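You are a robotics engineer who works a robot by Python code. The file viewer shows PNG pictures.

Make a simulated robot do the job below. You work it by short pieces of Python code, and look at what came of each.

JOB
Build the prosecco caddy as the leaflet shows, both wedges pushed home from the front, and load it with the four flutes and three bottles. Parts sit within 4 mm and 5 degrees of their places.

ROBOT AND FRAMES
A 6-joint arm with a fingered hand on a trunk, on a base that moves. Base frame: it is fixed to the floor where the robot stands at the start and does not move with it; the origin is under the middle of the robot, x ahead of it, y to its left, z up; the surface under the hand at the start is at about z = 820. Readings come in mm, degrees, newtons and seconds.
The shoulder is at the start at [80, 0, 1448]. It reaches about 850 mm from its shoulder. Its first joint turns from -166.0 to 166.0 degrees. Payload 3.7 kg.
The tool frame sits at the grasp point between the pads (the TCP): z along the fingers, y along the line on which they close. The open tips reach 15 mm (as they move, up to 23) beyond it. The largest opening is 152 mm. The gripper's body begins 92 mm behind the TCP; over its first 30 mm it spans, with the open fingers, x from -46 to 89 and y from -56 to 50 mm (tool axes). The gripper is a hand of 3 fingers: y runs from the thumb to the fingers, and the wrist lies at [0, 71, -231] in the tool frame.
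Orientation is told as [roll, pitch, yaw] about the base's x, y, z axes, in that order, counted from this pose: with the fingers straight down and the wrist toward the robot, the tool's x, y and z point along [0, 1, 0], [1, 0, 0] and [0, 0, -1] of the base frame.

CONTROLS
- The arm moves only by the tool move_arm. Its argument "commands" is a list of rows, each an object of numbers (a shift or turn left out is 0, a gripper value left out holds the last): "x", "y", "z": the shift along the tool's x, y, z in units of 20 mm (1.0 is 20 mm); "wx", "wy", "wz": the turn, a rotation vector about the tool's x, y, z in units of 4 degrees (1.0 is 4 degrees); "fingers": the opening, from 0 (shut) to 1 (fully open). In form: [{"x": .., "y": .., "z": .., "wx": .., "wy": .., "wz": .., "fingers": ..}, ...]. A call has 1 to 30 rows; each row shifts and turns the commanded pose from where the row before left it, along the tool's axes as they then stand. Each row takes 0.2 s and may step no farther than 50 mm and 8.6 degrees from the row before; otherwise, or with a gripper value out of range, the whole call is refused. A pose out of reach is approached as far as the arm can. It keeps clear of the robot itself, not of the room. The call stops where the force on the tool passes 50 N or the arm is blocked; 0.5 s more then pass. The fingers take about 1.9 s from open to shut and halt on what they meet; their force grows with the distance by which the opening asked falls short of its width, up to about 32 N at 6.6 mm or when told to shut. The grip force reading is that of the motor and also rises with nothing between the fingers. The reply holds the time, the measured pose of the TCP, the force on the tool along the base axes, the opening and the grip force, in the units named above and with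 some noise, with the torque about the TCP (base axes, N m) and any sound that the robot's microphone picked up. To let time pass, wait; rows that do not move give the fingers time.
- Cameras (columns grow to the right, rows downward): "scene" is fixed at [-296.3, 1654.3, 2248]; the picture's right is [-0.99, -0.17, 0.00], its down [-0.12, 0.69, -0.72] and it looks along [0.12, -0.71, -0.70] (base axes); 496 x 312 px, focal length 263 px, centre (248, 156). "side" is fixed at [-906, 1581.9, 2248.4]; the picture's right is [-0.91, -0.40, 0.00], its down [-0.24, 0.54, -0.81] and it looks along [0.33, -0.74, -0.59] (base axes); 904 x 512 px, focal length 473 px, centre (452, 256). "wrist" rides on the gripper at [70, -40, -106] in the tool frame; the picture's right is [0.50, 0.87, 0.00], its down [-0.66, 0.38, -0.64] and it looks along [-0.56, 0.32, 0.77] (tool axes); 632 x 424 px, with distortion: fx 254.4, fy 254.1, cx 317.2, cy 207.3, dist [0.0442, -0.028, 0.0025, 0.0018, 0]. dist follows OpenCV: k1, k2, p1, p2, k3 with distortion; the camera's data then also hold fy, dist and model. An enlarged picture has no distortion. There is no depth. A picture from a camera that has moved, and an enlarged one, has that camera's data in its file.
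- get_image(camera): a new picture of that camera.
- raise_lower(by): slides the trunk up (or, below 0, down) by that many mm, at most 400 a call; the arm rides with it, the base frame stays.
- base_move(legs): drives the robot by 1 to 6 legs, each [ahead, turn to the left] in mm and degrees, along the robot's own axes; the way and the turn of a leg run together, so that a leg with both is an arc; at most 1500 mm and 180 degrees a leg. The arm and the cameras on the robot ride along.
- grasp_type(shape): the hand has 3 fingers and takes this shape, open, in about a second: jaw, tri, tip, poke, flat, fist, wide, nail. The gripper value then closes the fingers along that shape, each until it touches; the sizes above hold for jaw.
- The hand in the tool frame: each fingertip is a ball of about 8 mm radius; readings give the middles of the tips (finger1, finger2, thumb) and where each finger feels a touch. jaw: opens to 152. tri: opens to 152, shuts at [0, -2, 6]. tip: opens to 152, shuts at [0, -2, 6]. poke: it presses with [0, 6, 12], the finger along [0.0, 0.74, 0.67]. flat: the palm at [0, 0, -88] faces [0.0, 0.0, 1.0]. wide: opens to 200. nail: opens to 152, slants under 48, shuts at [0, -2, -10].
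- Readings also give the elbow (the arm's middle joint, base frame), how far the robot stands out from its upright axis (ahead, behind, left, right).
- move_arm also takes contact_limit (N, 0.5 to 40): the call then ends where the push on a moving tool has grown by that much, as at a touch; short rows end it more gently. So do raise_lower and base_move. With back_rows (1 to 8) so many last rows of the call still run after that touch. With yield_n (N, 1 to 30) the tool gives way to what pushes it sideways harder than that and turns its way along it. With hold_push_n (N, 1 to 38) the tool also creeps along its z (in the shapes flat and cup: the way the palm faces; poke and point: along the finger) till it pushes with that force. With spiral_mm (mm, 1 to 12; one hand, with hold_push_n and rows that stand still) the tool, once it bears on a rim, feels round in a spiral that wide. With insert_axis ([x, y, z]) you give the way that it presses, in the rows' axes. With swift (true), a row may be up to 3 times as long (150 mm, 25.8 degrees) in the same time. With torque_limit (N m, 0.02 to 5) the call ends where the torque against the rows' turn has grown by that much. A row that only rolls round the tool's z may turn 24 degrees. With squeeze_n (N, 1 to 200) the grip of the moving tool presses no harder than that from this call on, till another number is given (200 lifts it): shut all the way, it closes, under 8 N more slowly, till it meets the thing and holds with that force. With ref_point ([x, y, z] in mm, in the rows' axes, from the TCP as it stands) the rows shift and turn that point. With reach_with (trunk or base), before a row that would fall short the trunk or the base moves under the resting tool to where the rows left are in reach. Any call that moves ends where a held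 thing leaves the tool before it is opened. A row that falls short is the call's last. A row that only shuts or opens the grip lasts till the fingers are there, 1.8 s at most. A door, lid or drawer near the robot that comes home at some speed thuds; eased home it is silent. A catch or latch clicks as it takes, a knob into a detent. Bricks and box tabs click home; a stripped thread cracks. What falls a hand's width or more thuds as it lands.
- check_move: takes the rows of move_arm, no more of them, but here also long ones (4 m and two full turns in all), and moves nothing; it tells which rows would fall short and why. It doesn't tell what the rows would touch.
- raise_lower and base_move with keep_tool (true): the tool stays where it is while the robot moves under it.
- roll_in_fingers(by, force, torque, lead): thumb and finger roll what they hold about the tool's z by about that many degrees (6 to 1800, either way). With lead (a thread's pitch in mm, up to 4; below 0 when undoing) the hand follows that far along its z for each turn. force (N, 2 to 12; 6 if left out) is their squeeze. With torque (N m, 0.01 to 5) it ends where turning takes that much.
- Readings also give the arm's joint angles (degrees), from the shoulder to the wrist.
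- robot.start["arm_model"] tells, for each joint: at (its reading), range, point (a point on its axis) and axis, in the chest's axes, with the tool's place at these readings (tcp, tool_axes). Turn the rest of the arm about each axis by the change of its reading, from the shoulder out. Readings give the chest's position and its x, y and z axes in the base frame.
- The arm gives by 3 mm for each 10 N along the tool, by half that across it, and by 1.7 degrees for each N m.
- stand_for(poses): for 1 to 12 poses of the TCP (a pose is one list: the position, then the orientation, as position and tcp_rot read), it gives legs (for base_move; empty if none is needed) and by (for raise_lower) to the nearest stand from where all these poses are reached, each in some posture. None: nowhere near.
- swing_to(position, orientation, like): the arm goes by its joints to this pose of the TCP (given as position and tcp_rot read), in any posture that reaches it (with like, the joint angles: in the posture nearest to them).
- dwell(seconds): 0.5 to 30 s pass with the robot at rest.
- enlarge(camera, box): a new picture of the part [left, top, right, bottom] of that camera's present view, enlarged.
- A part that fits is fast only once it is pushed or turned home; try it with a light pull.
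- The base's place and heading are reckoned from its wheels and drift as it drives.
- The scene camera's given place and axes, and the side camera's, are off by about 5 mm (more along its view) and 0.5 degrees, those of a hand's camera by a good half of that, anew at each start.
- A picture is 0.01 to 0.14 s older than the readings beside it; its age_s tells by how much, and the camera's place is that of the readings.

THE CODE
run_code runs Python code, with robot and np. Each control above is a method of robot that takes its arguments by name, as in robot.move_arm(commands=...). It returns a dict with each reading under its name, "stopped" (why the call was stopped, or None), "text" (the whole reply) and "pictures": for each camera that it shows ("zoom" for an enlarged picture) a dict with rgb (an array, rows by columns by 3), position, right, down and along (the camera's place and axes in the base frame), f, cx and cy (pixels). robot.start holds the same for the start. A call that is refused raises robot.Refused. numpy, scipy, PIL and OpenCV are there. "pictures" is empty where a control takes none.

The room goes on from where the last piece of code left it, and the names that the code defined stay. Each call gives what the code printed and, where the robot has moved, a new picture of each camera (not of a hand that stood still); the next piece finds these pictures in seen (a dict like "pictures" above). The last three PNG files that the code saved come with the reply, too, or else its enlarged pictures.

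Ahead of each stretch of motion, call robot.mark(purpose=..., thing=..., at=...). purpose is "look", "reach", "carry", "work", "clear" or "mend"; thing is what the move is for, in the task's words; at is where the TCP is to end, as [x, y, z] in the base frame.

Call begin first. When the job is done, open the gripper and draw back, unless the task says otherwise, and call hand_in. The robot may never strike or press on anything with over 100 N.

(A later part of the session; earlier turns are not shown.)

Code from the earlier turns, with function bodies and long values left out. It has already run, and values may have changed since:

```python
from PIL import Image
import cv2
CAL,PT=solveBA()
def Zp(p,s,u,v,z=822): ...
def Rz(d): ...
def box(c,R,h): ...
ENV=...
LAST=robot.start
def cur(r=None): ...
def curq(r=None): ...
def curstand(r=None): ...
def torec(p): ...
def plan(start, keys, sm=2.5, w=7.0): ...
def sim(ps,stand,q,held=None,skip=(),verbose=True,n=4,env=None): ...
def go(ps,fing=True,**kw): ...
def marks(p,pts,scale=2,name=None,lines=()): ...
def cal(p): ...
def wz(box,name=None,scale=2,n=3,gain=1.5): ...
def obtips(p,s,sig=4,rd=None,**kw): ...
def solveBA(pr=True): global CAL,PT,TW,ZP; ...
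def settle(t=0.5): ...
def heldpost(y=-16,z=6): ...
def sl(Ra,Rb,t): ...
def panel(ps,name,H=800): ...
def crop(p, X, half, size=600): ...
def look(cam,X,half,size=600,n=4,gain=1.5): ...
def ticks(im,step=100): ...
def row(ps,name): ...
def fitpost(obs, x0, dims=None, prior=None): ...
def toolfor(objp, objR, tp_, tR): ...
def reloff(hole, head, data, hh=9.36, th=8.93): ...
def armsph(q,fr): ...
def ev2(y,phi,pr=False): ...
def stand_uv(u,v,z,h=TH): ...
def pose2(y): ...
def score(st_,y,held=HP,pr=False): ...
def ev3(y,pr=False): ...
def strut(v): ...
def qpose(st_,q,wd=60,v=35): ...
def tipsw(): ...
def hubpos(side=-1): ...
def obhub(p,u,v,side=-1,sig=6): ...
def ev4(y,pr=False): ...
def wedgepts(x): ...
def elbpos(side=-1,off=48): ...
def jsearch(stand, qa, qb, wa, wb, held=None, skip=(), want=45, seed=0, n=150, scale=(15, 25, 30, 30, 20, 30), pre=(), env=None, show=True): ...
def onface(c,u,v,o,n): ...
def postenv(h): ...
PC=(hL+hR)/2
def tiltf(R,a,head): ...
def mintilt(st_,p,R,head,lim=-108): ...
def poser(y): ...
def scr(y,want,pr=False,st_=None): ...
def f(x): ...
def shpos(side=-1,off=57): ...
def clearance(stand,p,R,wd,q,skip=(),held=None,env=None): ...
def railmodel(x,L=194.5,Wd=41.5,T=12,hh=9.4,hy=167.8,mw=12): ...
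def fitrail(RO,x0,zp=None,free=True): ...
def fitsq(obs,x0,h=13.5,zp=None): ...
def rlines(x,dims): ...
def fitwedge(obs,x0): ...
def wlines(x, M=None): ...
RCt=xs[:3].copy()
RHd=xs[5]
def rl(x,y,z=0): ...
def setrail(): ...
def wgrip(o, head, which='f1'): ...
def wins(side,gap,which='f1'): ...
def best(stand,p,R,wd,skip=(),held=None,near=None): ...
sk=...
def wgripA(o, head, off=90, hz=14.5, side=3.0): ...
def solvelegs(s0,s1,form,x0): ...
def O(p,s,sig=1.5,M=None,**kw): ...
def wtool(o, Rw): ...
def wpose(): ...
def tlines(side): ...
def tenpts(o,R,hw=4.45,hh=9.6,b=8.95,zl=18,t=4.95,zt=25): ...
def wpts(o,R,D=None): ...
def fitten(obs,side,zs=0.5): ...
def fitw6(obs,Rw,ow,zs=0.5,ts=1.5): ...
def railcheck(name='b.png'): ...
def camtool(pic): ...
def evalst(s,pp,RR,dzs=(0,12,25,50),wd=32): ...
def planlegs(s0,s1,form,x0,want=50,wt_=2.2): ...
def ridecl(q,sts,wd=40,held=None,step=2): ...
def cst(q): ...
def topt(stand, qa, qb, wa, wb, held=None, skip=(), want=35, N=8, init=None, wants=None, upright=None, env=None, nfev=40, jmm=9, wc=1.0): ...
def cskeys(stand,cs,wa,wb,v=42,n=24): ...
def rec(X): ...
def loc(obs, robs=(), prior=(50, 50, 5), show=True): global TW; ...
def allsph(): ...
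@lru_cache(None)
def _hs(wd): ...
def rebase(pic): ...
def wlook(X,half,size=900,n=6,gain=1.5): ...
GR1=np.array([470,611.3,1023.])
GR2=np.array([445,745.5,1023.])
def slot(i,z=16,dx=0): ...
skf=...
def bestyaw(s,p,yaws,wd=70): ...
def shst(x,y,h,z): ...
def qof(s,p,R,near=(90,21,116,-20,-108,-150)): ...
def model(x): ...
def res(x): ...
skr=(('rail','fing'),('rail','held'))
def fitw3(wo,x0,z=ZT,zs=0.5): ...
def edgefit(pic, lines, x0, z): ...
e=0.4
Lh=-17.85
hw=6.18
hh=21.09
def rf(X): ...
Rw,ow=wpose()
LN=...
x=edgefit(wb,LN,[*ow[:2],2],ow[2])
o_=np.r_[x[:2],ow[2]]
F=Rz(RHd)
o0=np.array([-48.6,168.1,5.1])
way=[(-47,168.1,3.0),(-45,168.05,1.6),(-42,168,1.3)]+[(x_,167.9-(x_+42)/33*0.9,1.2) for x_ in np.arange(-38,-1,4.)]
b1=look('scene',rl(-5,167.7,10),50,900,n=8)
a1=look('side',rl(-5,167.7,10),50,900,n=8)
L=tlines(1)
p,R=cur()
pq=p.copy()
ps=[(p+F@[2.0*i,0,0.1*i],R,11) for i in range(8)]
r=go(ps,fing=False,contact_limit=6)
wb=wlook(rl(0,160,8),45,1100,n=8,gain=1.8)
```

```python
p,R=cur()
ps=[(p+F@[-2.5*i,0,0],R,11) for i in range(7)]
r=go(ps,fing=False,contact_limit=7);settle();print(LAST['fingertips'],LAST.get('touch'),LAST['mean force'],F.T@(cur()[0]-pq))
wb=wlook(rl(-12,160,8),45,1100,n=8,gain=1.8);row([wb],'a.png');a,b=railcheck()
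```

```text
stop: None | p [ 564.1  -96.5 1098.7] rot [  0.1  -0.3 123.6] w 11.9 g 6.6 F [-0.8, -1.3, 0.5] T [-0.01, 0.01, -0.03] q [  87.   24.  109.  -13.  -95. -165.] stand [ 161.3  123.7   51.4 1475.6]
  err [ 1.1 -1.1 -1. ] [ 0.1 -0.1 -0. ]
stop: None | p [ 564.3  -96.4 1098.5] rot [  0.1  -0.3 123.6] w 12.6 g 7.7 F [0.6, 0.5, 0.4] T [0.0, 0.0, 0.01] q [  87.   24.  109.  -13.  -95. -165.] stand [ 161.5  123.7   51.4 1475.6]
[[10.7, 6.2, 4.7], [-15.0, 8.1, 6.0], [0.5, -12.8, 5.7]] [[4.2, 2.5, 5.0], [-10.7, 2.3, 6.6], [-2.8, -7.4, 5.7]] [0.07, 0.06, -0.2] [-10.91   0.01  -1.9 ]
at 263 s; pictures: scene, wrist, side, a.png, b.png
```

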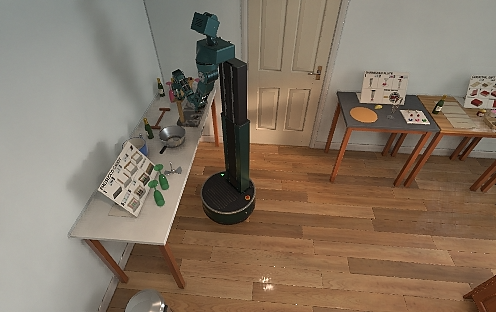

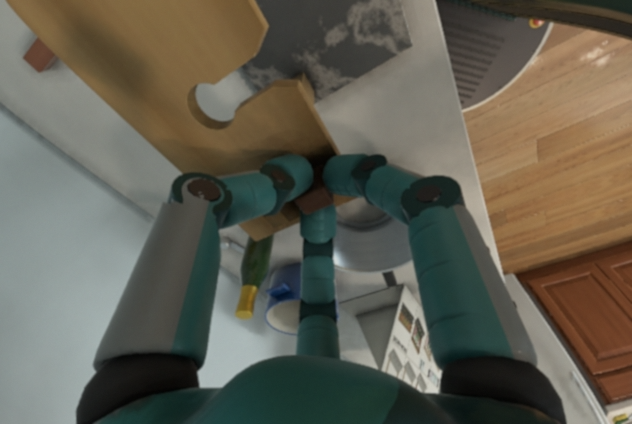

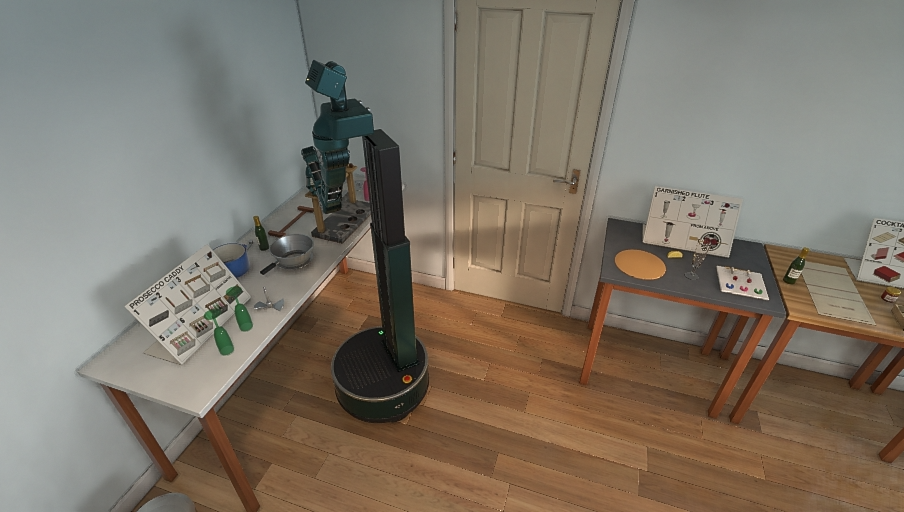

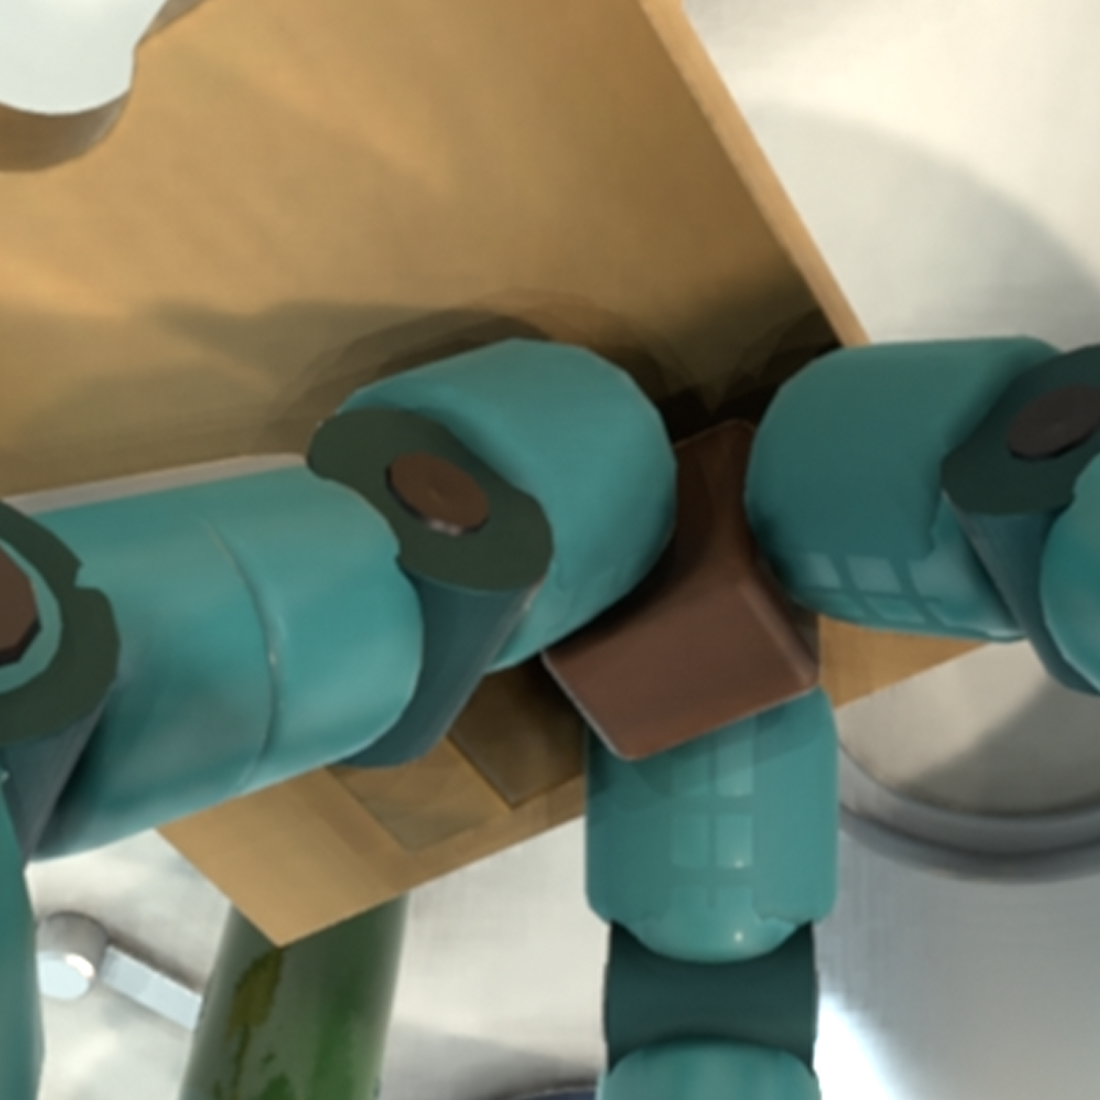

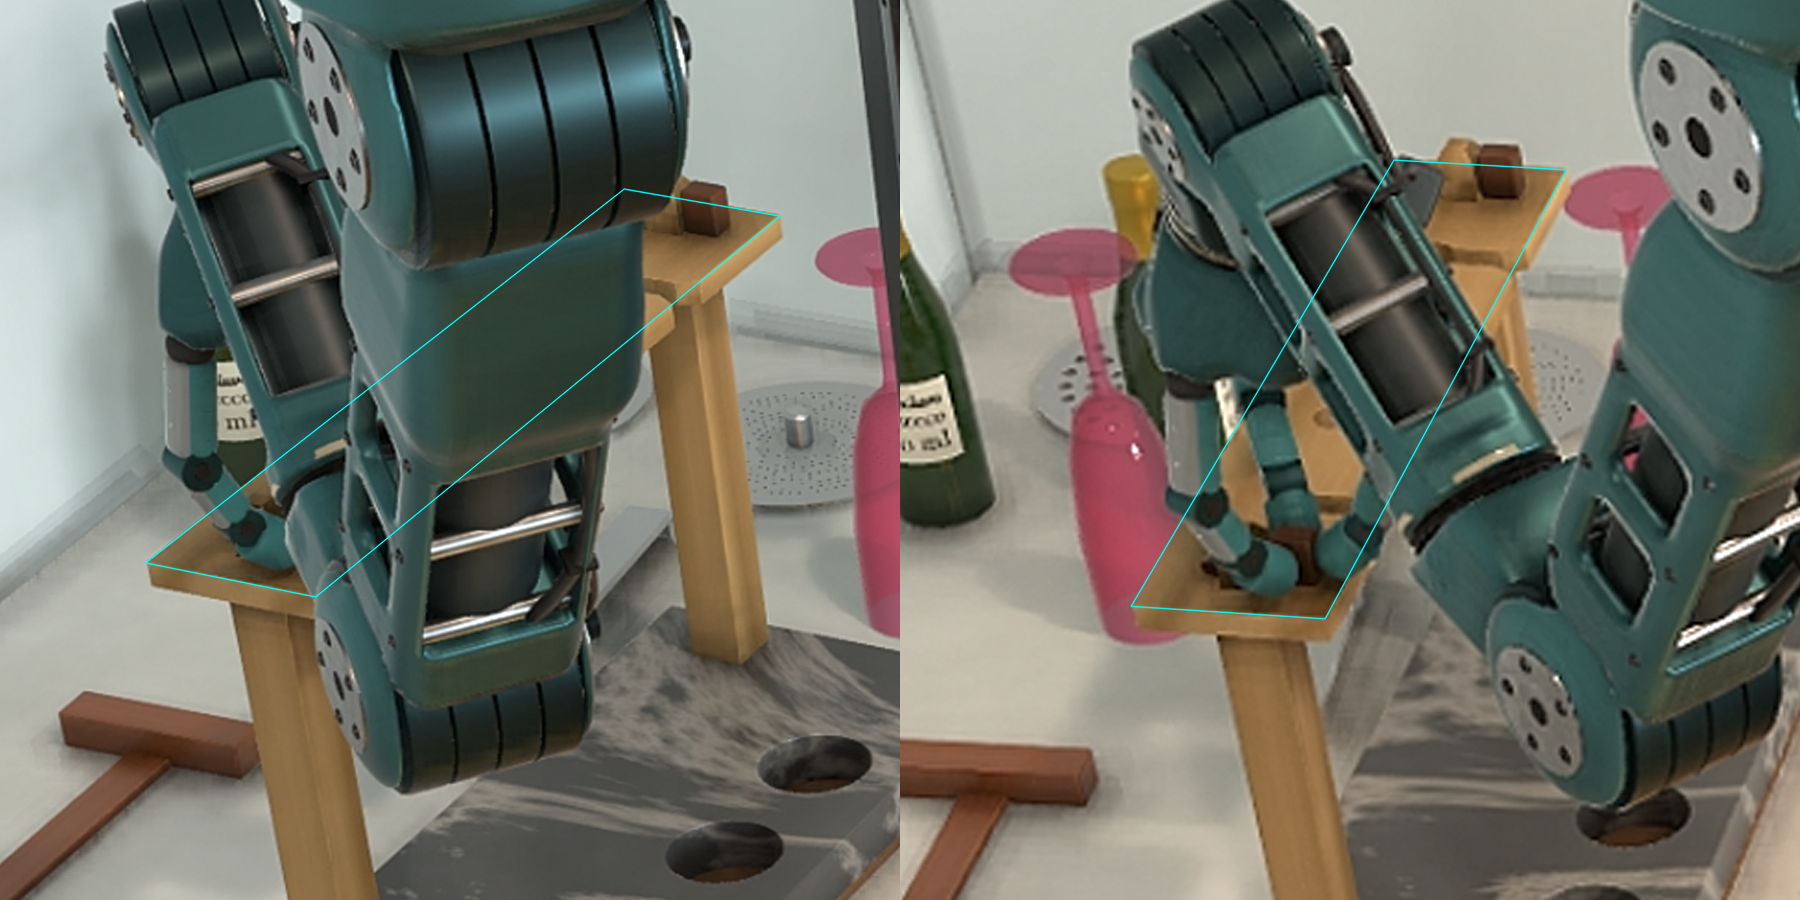

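```python
p,R=cur()
ps=[(p+F@[x_,0,min(x_,14)*0.11],R,11) for x_ in (0,4,8,12,15,18,21,24,27,29)]
r=go(ps,fing=False,contact_limit=11);print([l for l in r['text'].split('\n') if 'sound' in l or 'stop' in l or 'click' in l]);settle();print(LAST['fingertips'],LAST.get('touch'),LAST['mean force'],F.T@(cur()[0]-pq))
a=look('side',PC+[0,-60,20],160,900,n=6);b=look('scene',PC+[0,-60,20],160,900,n=6)
pp_={k:PT[k] for k in ('BL','BR','FR','wL','wM','wR')};row([marks(a,pp_,1),marks(b,pp_,1)],'b.png')
```

```text
stop: stopped in row 8: the force on the tool changed by as much as was asked; the commanded pose now lies on the row's line, as far along as the tool got | p [ 578.7  -93.7 1100.6] rot [  0.5  -0.7 123.5] w 11.1 g 7.7 F [-4.1, 0.3, -0.7] T [-0.02, 0.03, 0.03] q [  85.   26.  105.  -15.  -94. -164.] stand [ 160.   123.    51.4 1476.4]
  err [-14.5   1.    0.6] [ 0.1  0.6 -0.1]
["stopped in row 8: the force on the tool changed by as much as was asked; the commanded pose now lies on the row's line, as far along as the tool got"]
stop: None | p [ 578.8  -93.6 1100.4] rot [  0.1  -0.6 124. ] w 11.4 g 7.2 F [-4.4, 0.0, 1.0] T [-0.02, 0.05, -0.01] q [  85.   26.  106.  -14.  -94. -164.] stand [ 159.9  123.    51.4 1476.4]
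[[11.1, 6.0, 5.0], [-15.0, 8.1, 6.0], [0.5, -12.8, 5.7]] [[5.0, 2.9, 5.8], [-11.5, 2.5, 5.7], [-3.4, -7.5, 5.8]] [-5.22, -0.28, 0.08] [3.78 1.96 0.  ]
at 266 s; pictures: scene, wrist, side, b.png
```

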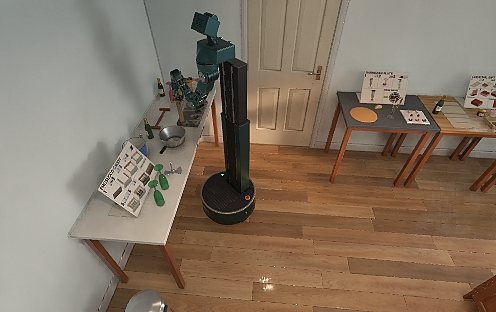

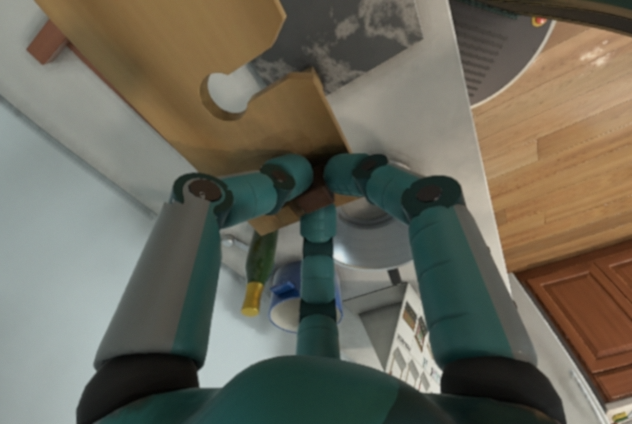

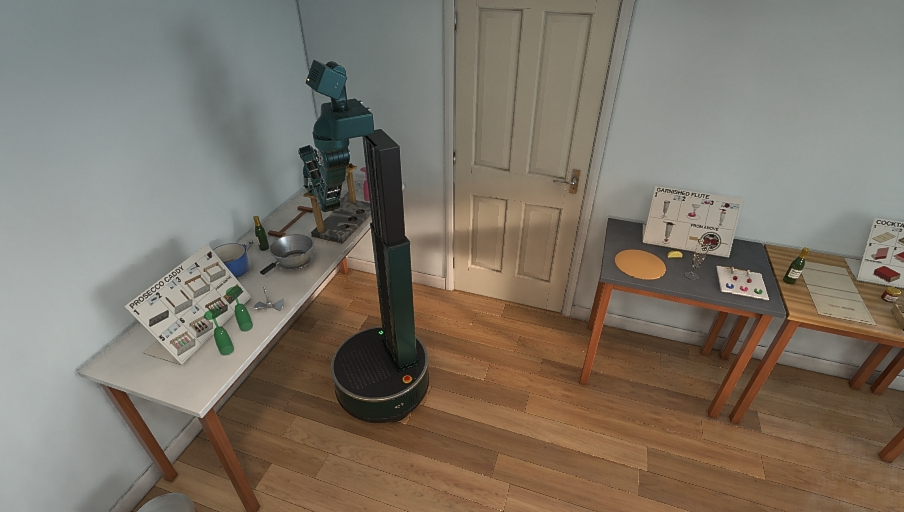

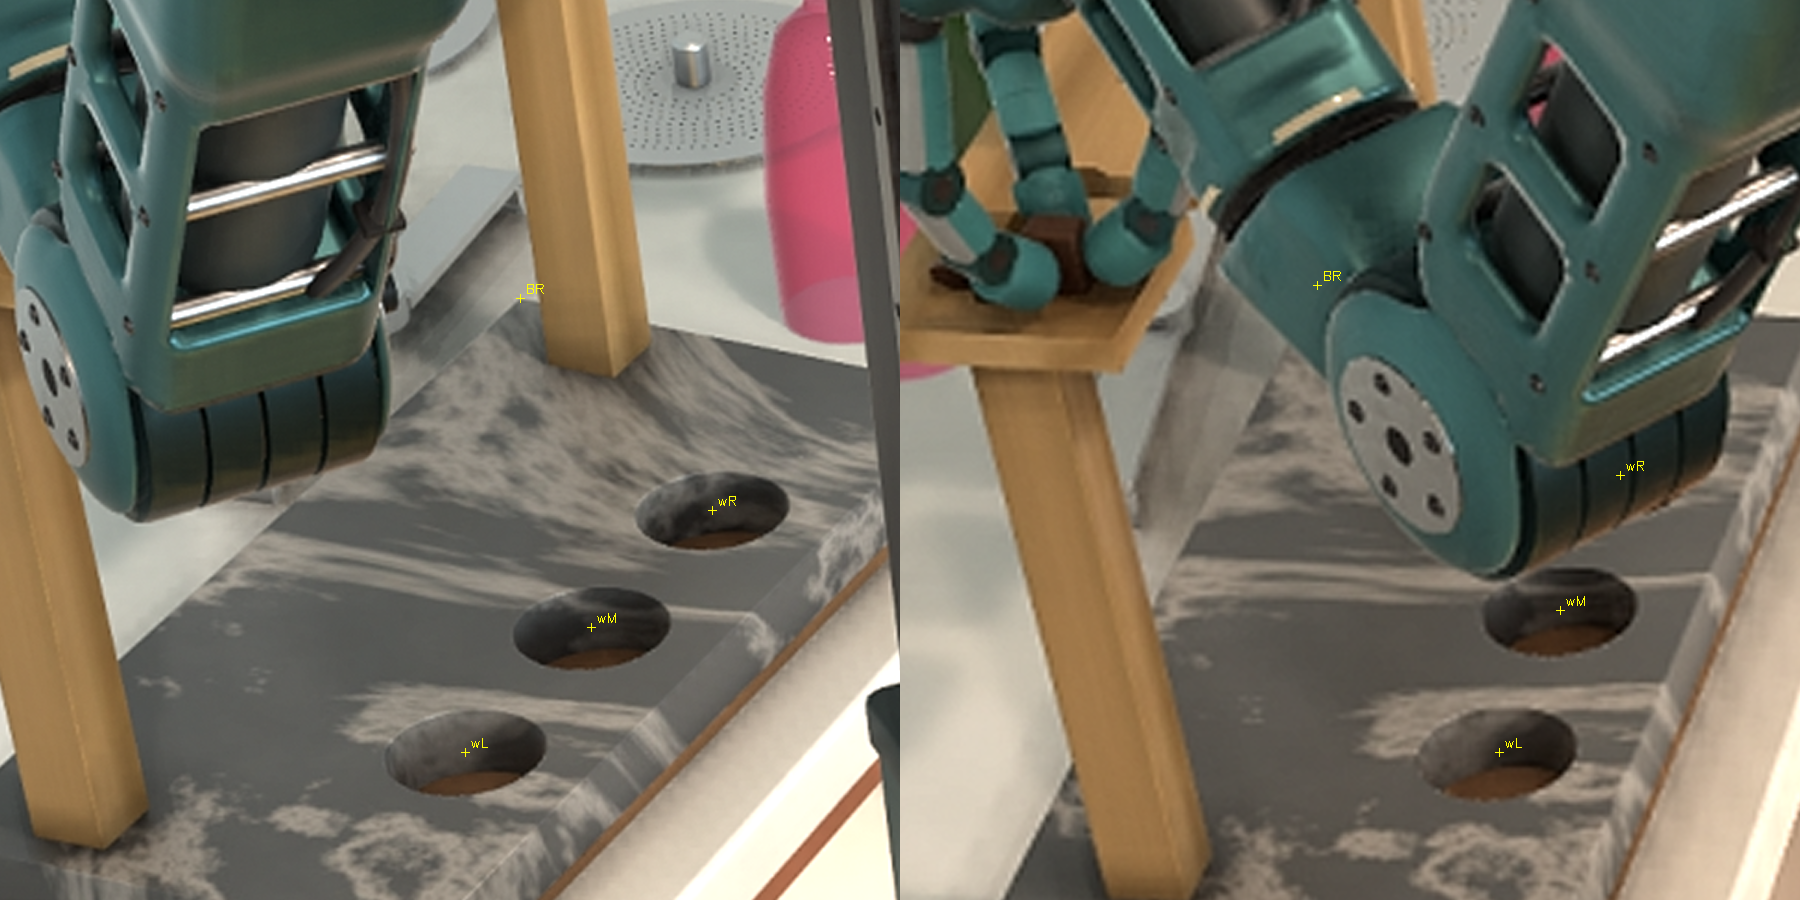

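```python
p,R=cur()
ps=[(p+F@[-x_,-0.1*x_,-0.07*x_],R,11) for x_ in (0,3,6,9,12,14.5,16.5)]
r=go(ps,fing=False);settle();print(LAST['mean force'],F.T@(cur()[0]-pq))
wb=wlook(rl(-12,160,8),45,1100,n=8,gain=1.8);row([wb],'a.png');a,b=railcheck()
```

```text
stop: None | p [ 566.6  -96.3 1100.4] rot [  0.   -0.4 124.1] w 11.5 g 7.4 F [0.0, 1.2, 0.2] T [0.02, -0.01, 0.0] q [  87.   24.  108.  -13.  -95. -165.] stand [ 161.5  123.6   51.4 1476.3]
  err [ 4.1 -0.   1.2] [-0.1 -0.2  0.1]
stop: None | p [ 566.7  -96.3 1100.5] rot [  0.   -0.4 124.1] w 12.0 g 7.8 F [0.1, 0.5, 0.0] T [-0.04, -0.02, 0.05] q [  87.   24.  108.  -13.  -95. -165.] stand [ 161.5  123.6   51.4 1476.3]
[-0.06, 0.78, -0.13] [-8.51  0.02  0.1 ]
at 268 s; pictures: scene, wrist, side, a.png, b.png
```

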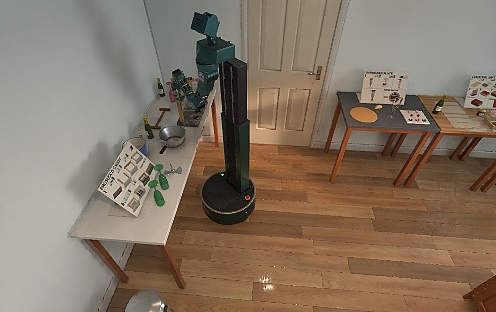

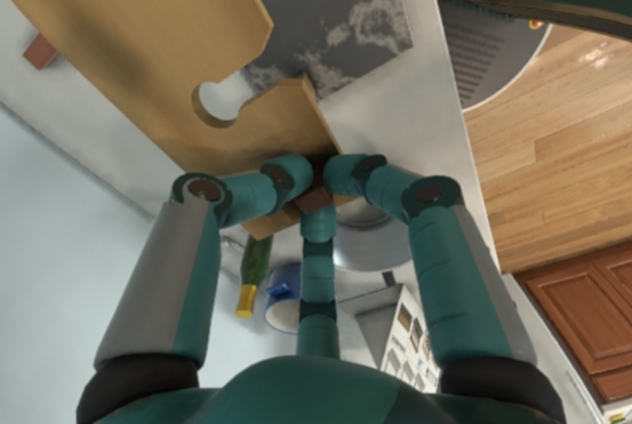

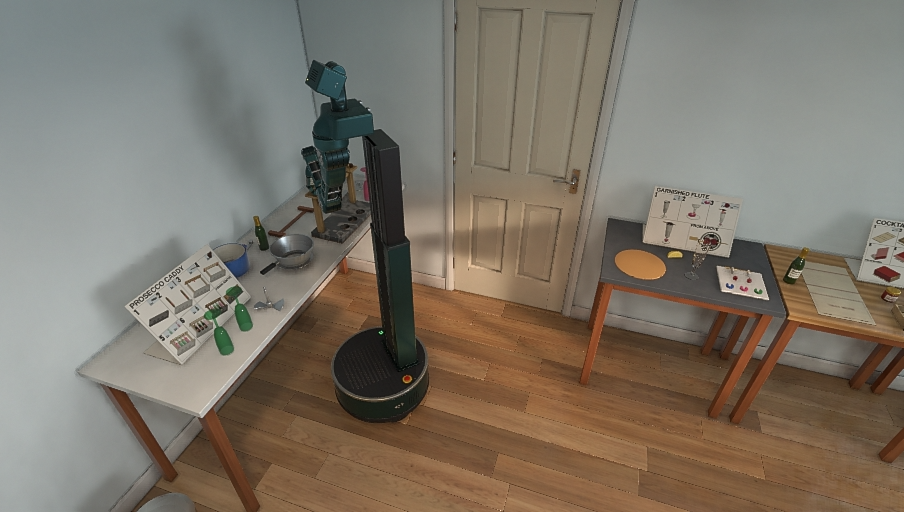

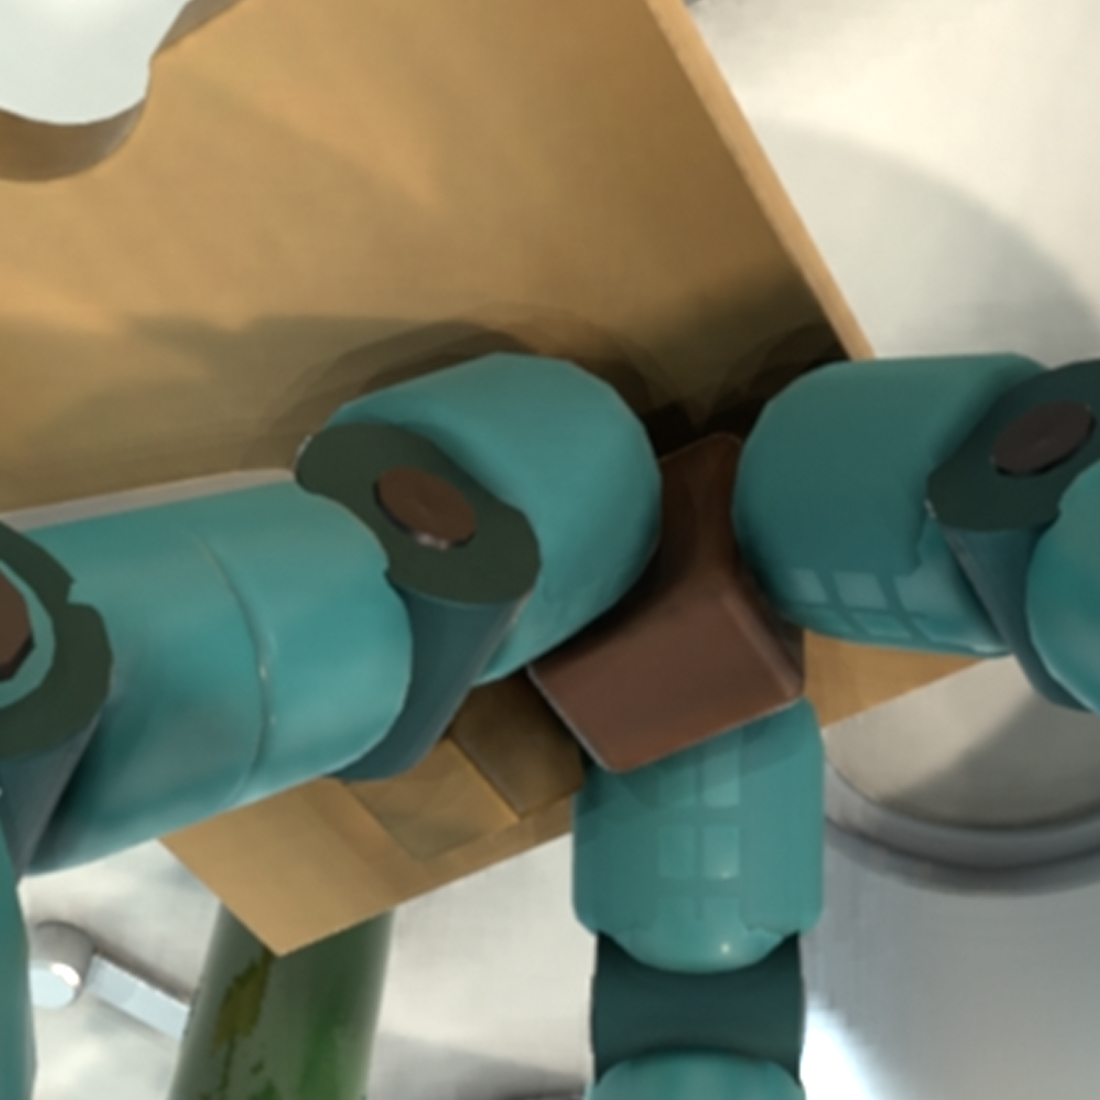

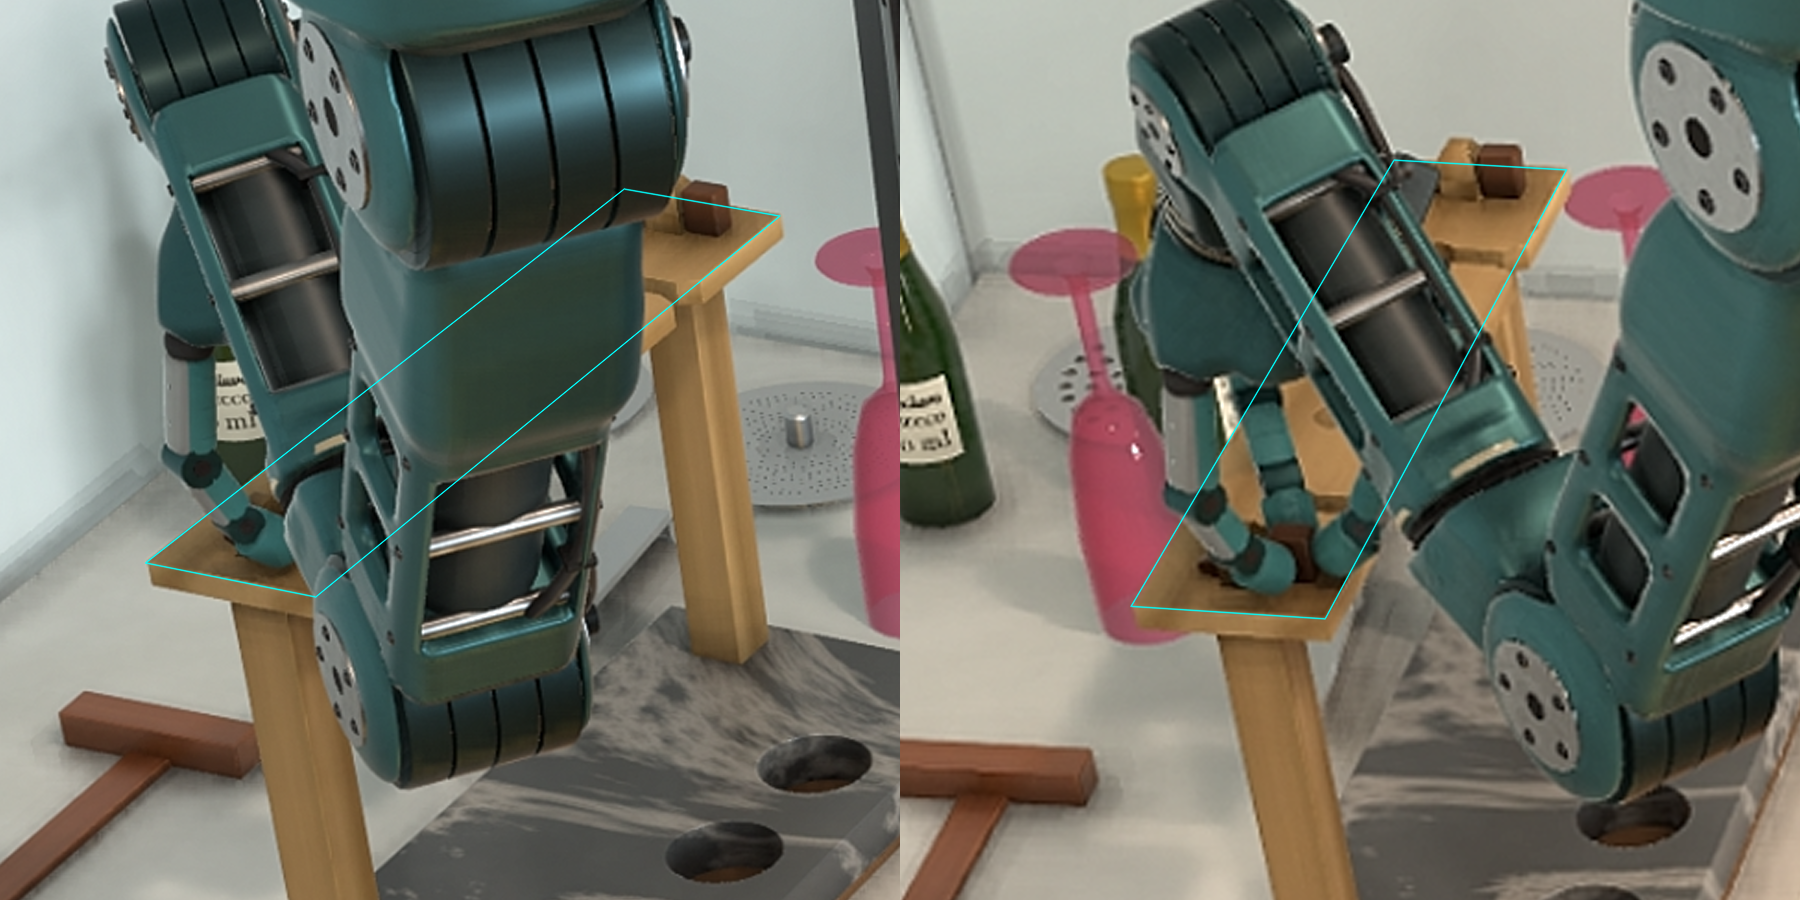

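```python
p,R=cur()
robot.mark(purpose='work',thing='wedge',at=torec(p+F@[5.5,0,0]))
go([(p+F@[x_,0,0],R,11) for x_ in (0,2,4,5.5)],fing=False)
wb=wlook(rl(-8,160,8),45,700,n=4,gain=1.8)
p,R=cur()
ps=plan((p,R,11.5),[(p+F@[0.5,0,0],R,20,3),(p+F@[0,0,2],R,32,4),(p+F@[-4,0,24],R,38,9),(p+F@[-12,4,42],R,44,14)],sm=0.8)
r_=sim(ps,curstand(),curq(),skip=sk)
robot.mark(purpose='clear',thing='wedge',at=torec(ps[-1][0]))
go(ps);settle()
ENV['wedgeL']=[box(rl(-18,167.7,10.5),Rz(RHd),[9,6.2,10.5])]
ims=[]
for side in (1,-1):
    for cam in ('side','scene'):
        q=look(cam,rl(-2,167.7*side,10),40,500,n=8,gain=1.4);ims.append(q['rgb'])
Image.fromarray(np.vstack([np.hstack(ims[:2]),np.hstack(ims[2:])])).save('b.png')
w3=wlook(rl(-8,165,10),45,700,n=6,gain=1.8);row([wb,w3],'a.png')
```

```text
stop: None | p [ 570.5  -97.5 1099.4] rot [ -0.   -0.5 124.1] w 11.4 g 7.5 F [0.1, 0.3, -0.6] T [0.04, 0.0, 0.03] q [  86.   25.  108.  -13.  -95. -165.] stand [ 161.4  123.6   51.4 1476.3]
  err [-1.7 -1.5 -1.1] [ 0.1  0.1 -0. ]
  rows 7 max step 3 jm 5 min|q5| 94 q0 [  87.   25.  107.  -13.  -94. -165.] q1 [  87.   28.  114.  -13. -103. -167.]
   [('tenL/hand', 68, 0), ('column/arm', 69, 0), ('rail/hand', 93, 0), ('postL/hand', 105, 0)]
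stop: None | p [ 560.7  -92.9 1142.6] rot [  0.   -0.4 124.1] w 43.7 g 0.1 F [-0.6, 0.4, 0.7] T [0.02, 0.02, 0.05] q [  87.   28.  114.  -13. -103. -167.] stand [ 161.5  123.4   51.4 1476.3]
  err [2.4 1.3 1.2] [-0.1 -0.1  0. ]
stop: None | p [ 560.8  -92.7 1142.5] rot [ -0.   -0.5 124.1] w 43.8 g 0.0 F [0.3, -0.2, -0.1] T [0.03, -0.02, -0.02] q [  87.   28.  114.  -13. -103. -167.] stand [ 161.5  123.5   51.4 1476.3]
at 272 s; pictures: scene, wrist, side, b.png, a.png
```

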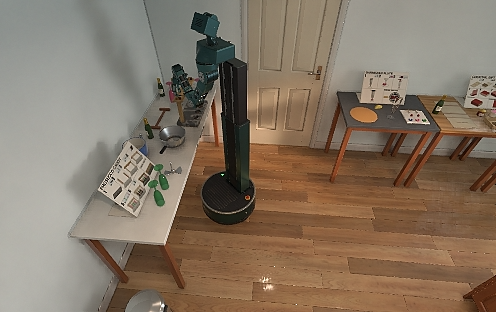

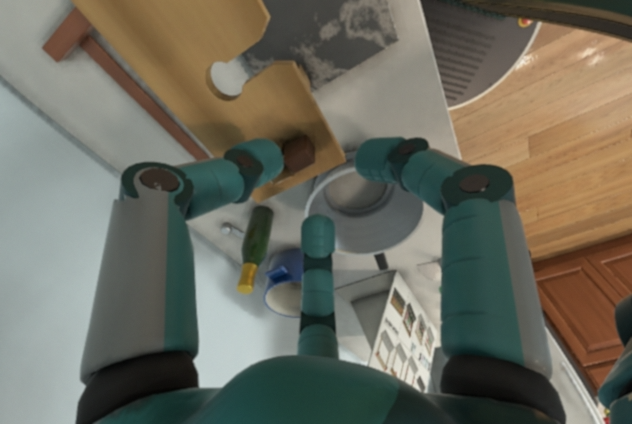

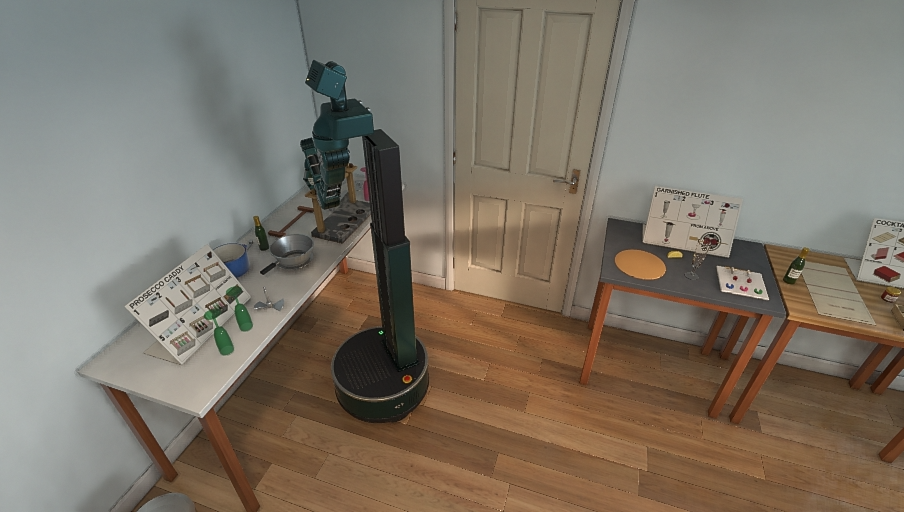

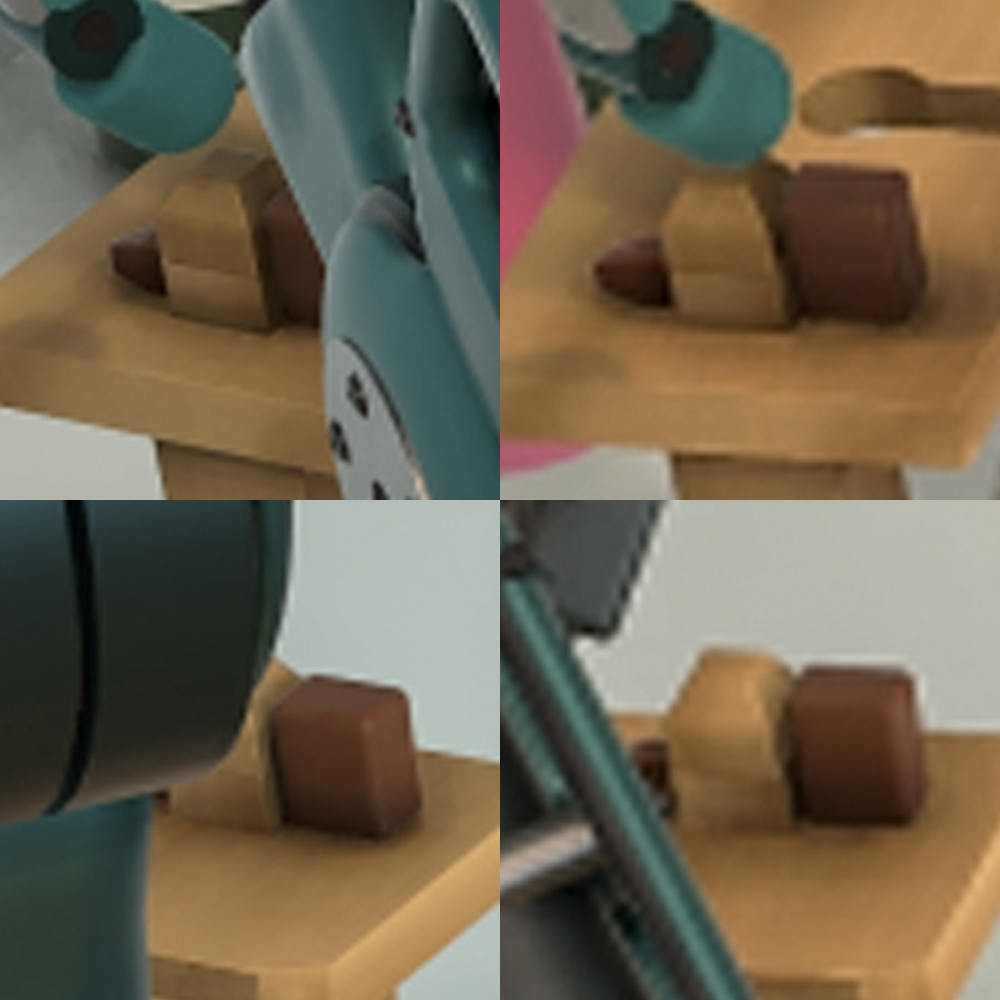

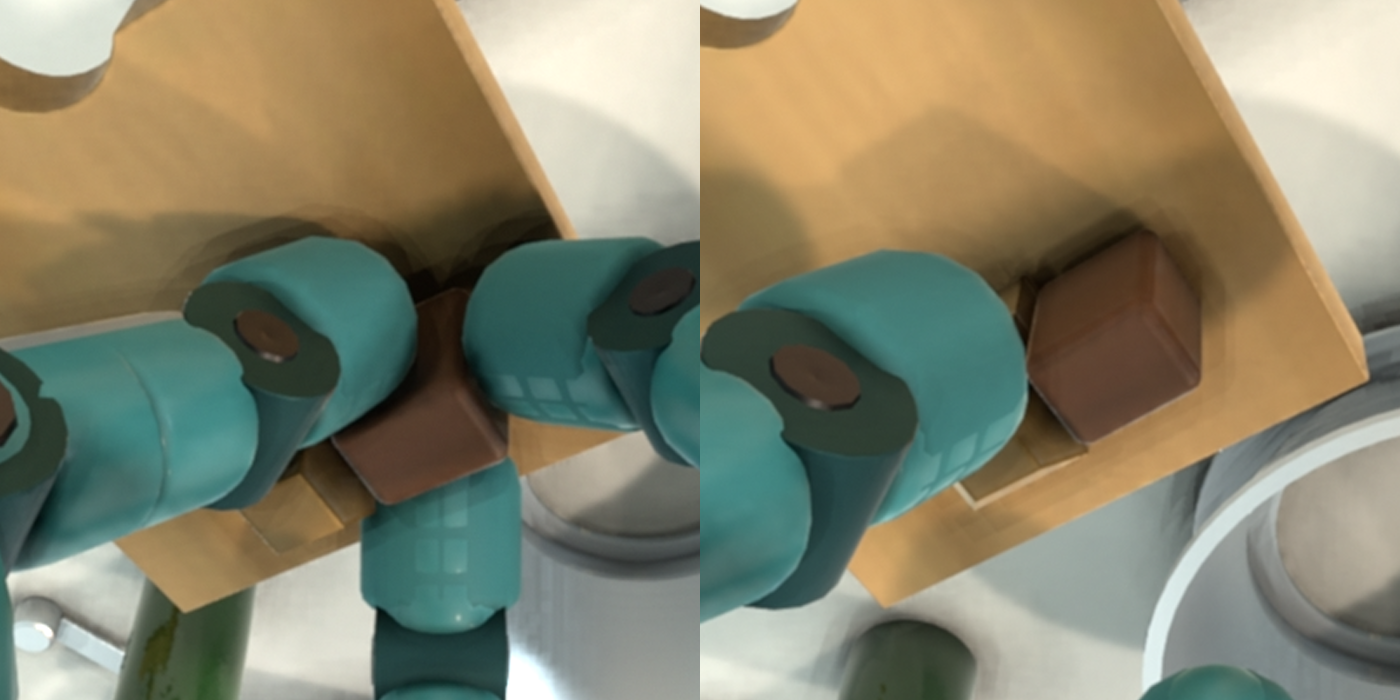

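```python
import inspect
print(ENV.keys())
print(curstand(), cur(), curq())
print(sk,skf,skr)
```

```text
dict_keys(['table', 'wall', 'wallR', 'legs', 'bin', 'leaflet', 'mill', 'pot', 'crank', 'blade', 'plate', 'bar', 'discs', 'botA', 'botB', 'botC', 'pink1', 'pink2', 'green1', 'green2', 'postL', 'postR', 'rests', 'rail', 'tenL', 'tenR', 'wedgeR', 'wedgeL'])
(np.float64(161.50984988753396), np.float64(123.51727912639355), np.float64(51.39000851050926), np.float64(1476.3)) (array([ 560.8 ,  -92.69, 1142.5 ]), array([[-0.83, -0.56, -0.  ],
       [-0.56,  0.83,  0.01],
       [ 0.  ,  0.01, -1.  ]])) [  86.9   27.8  113.7  -13.3 -103.4 -167.1]
(('table', 'fing'), ('wedge1', 'fing'), ('rail', 'fing'), ('tenL', 'fing'), ('tenR', 'fing'), ('postL', 'fing'), ('postR', 'fing')) (('rail', 'fing'), ('tenL', 'fing'), ('tenR', 'fing'), ('wedgeR', 'fing'), ('green1', 'fing'), ('green2', 'fing'), ('pink1', 'fing'), ('pink2', 'fing'), ('postL', 'fing'), ('postR', 'fing'), ('botA', 'fing'), ('botB', 'fing'), ('botC', 'fing')) (('rail', 'fing'), ('rail', 'held'))
at 272 s; pictures: none, as the robot has not moved
```

```python
a=robot.get_image(camera='side')['pictures']['side'];b=robot.get_image(camera='scene')['pictures']['scene'];c=robot.get_image(camera='wrist')['pictures']['wrist']
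Image.fromarray(cv2.resize(a['rgb'],None,fx=2,fy=2,interpolation=cv2.INTER_CUBIC)).save('a.png')
Image.fromarray(cv2.resize(c['rgb'],None,fx=2,fy=2,interpolation=cv2.INTER_CUBIC)).save('c.png')
import os;print([f for f in os.listdir('.') if f.endswith('.png')])
```

```text
['w2.png', 'leaf.png', 'a.png', 'c.png', 'w.png', 'z3.png', 'z1.png', 'l.png', 'z2.png', 'b.png']
at 272 s; pictures: a.png, c.png
```

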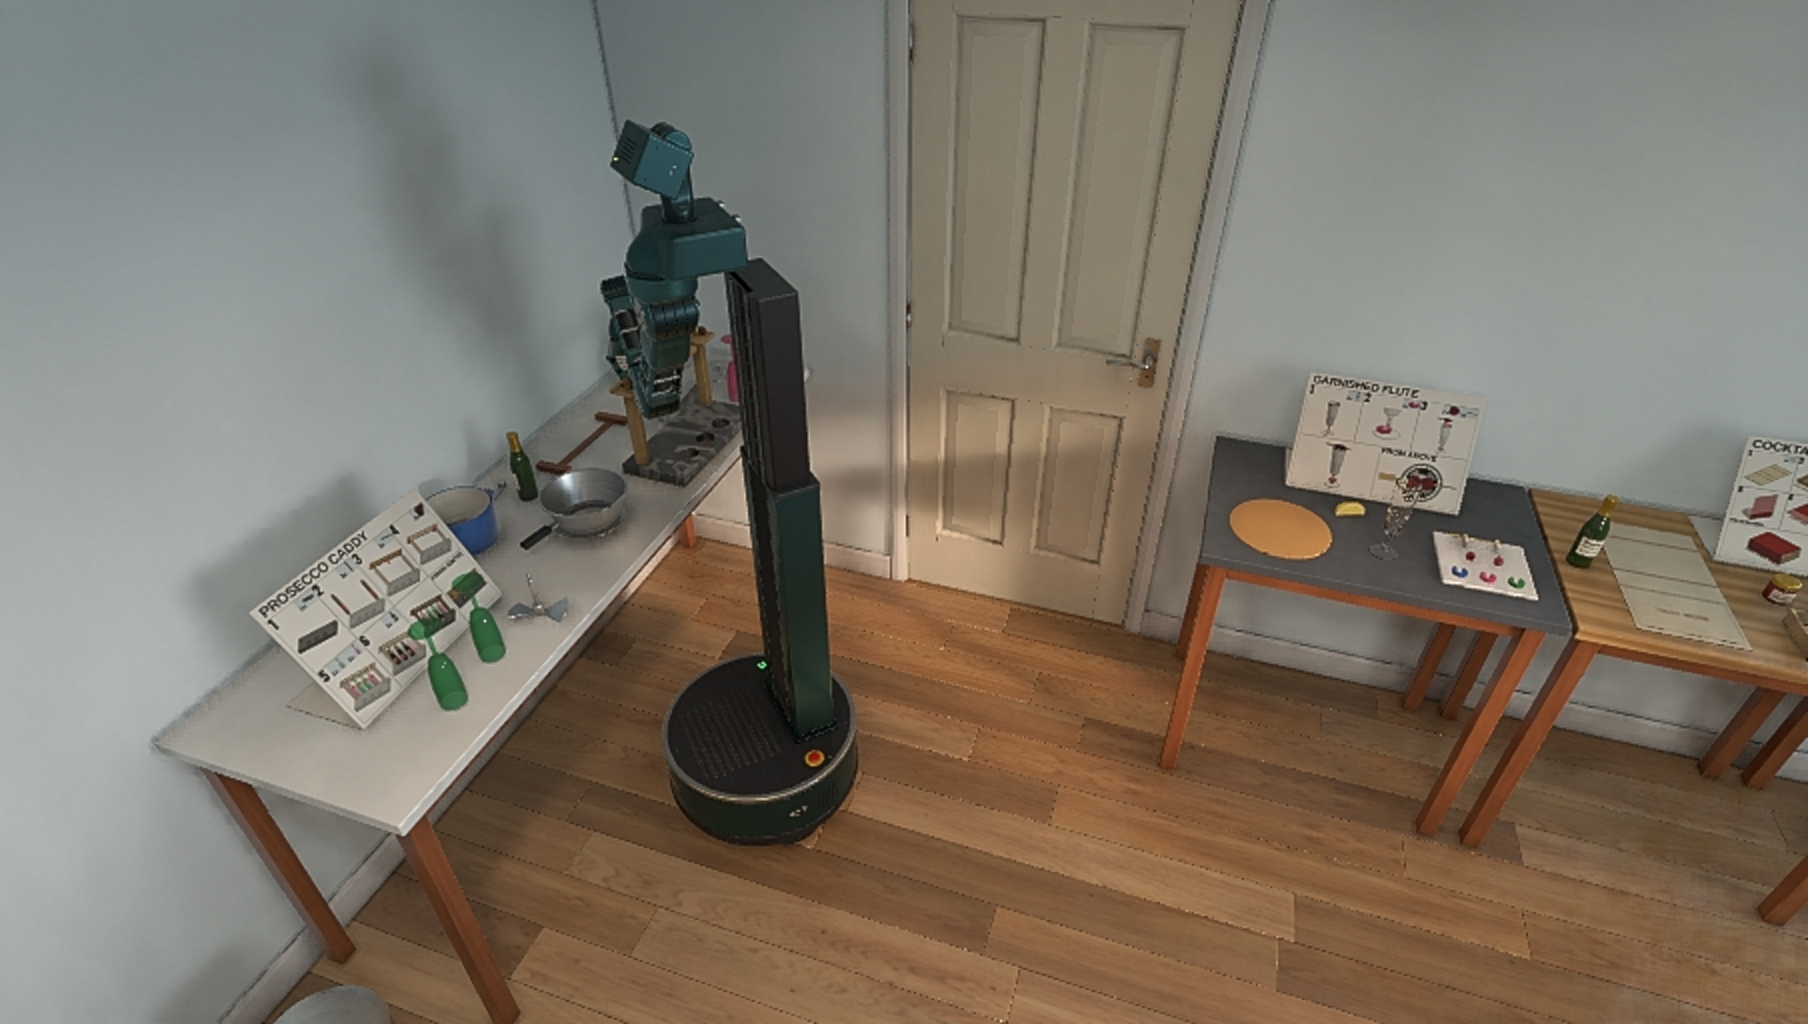

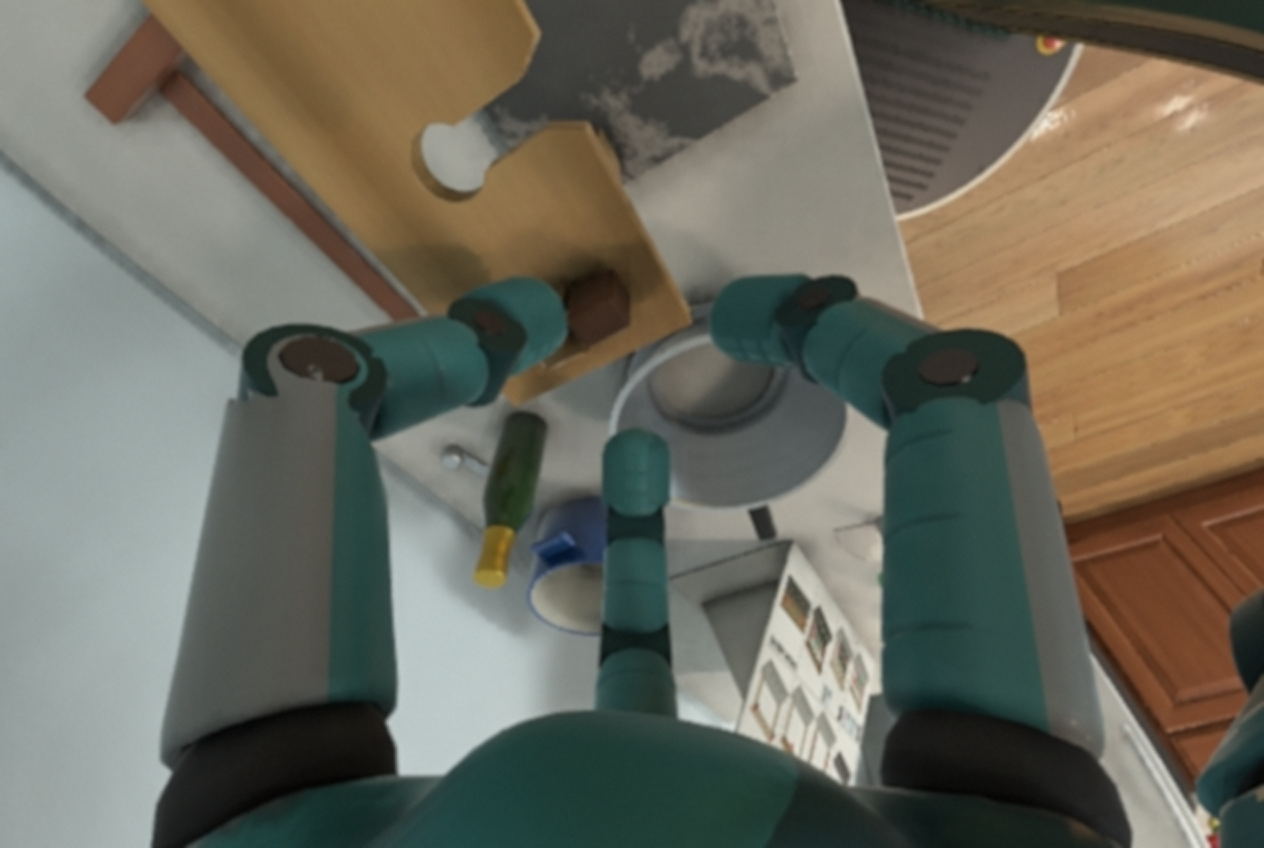

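View /leaf.png

```text
The path /leaf.png does not exist. Please provide a valid path.
```

```python
Xm=(GR1+GR2)/2*[1,1,0]+[0,0,925]
pa=look('side',Xm,160,900,6);pb=look('scene',Xm,160,900,6)
def circ(c,r,n=40): 
    t=np.linspace(0,2*np.pi,n);return np.c_[c[0]+r*np.cos(t),c[1]+r*np.sin(t),np.full(n,c[2])]
def flines(c,zt=1018):
    return [circ([c[0],c[1],zt],31),circ([c[0],c[1],zt-195.7],28),[[c[0],c[1],zt],[c[0],c[1],zt-196]]]
row([marks(pa,{},1,None,flines(GR1)+flines(GR2)),marks(pb,{},1,None,flines(GR1)+flines(GR2))],'a.png')
im=Image.open('leaf.png');print(im.size);im.save('l.png')
```

```text
(2000, 1400)
at 272 s; pictures: a.png, l.png
```

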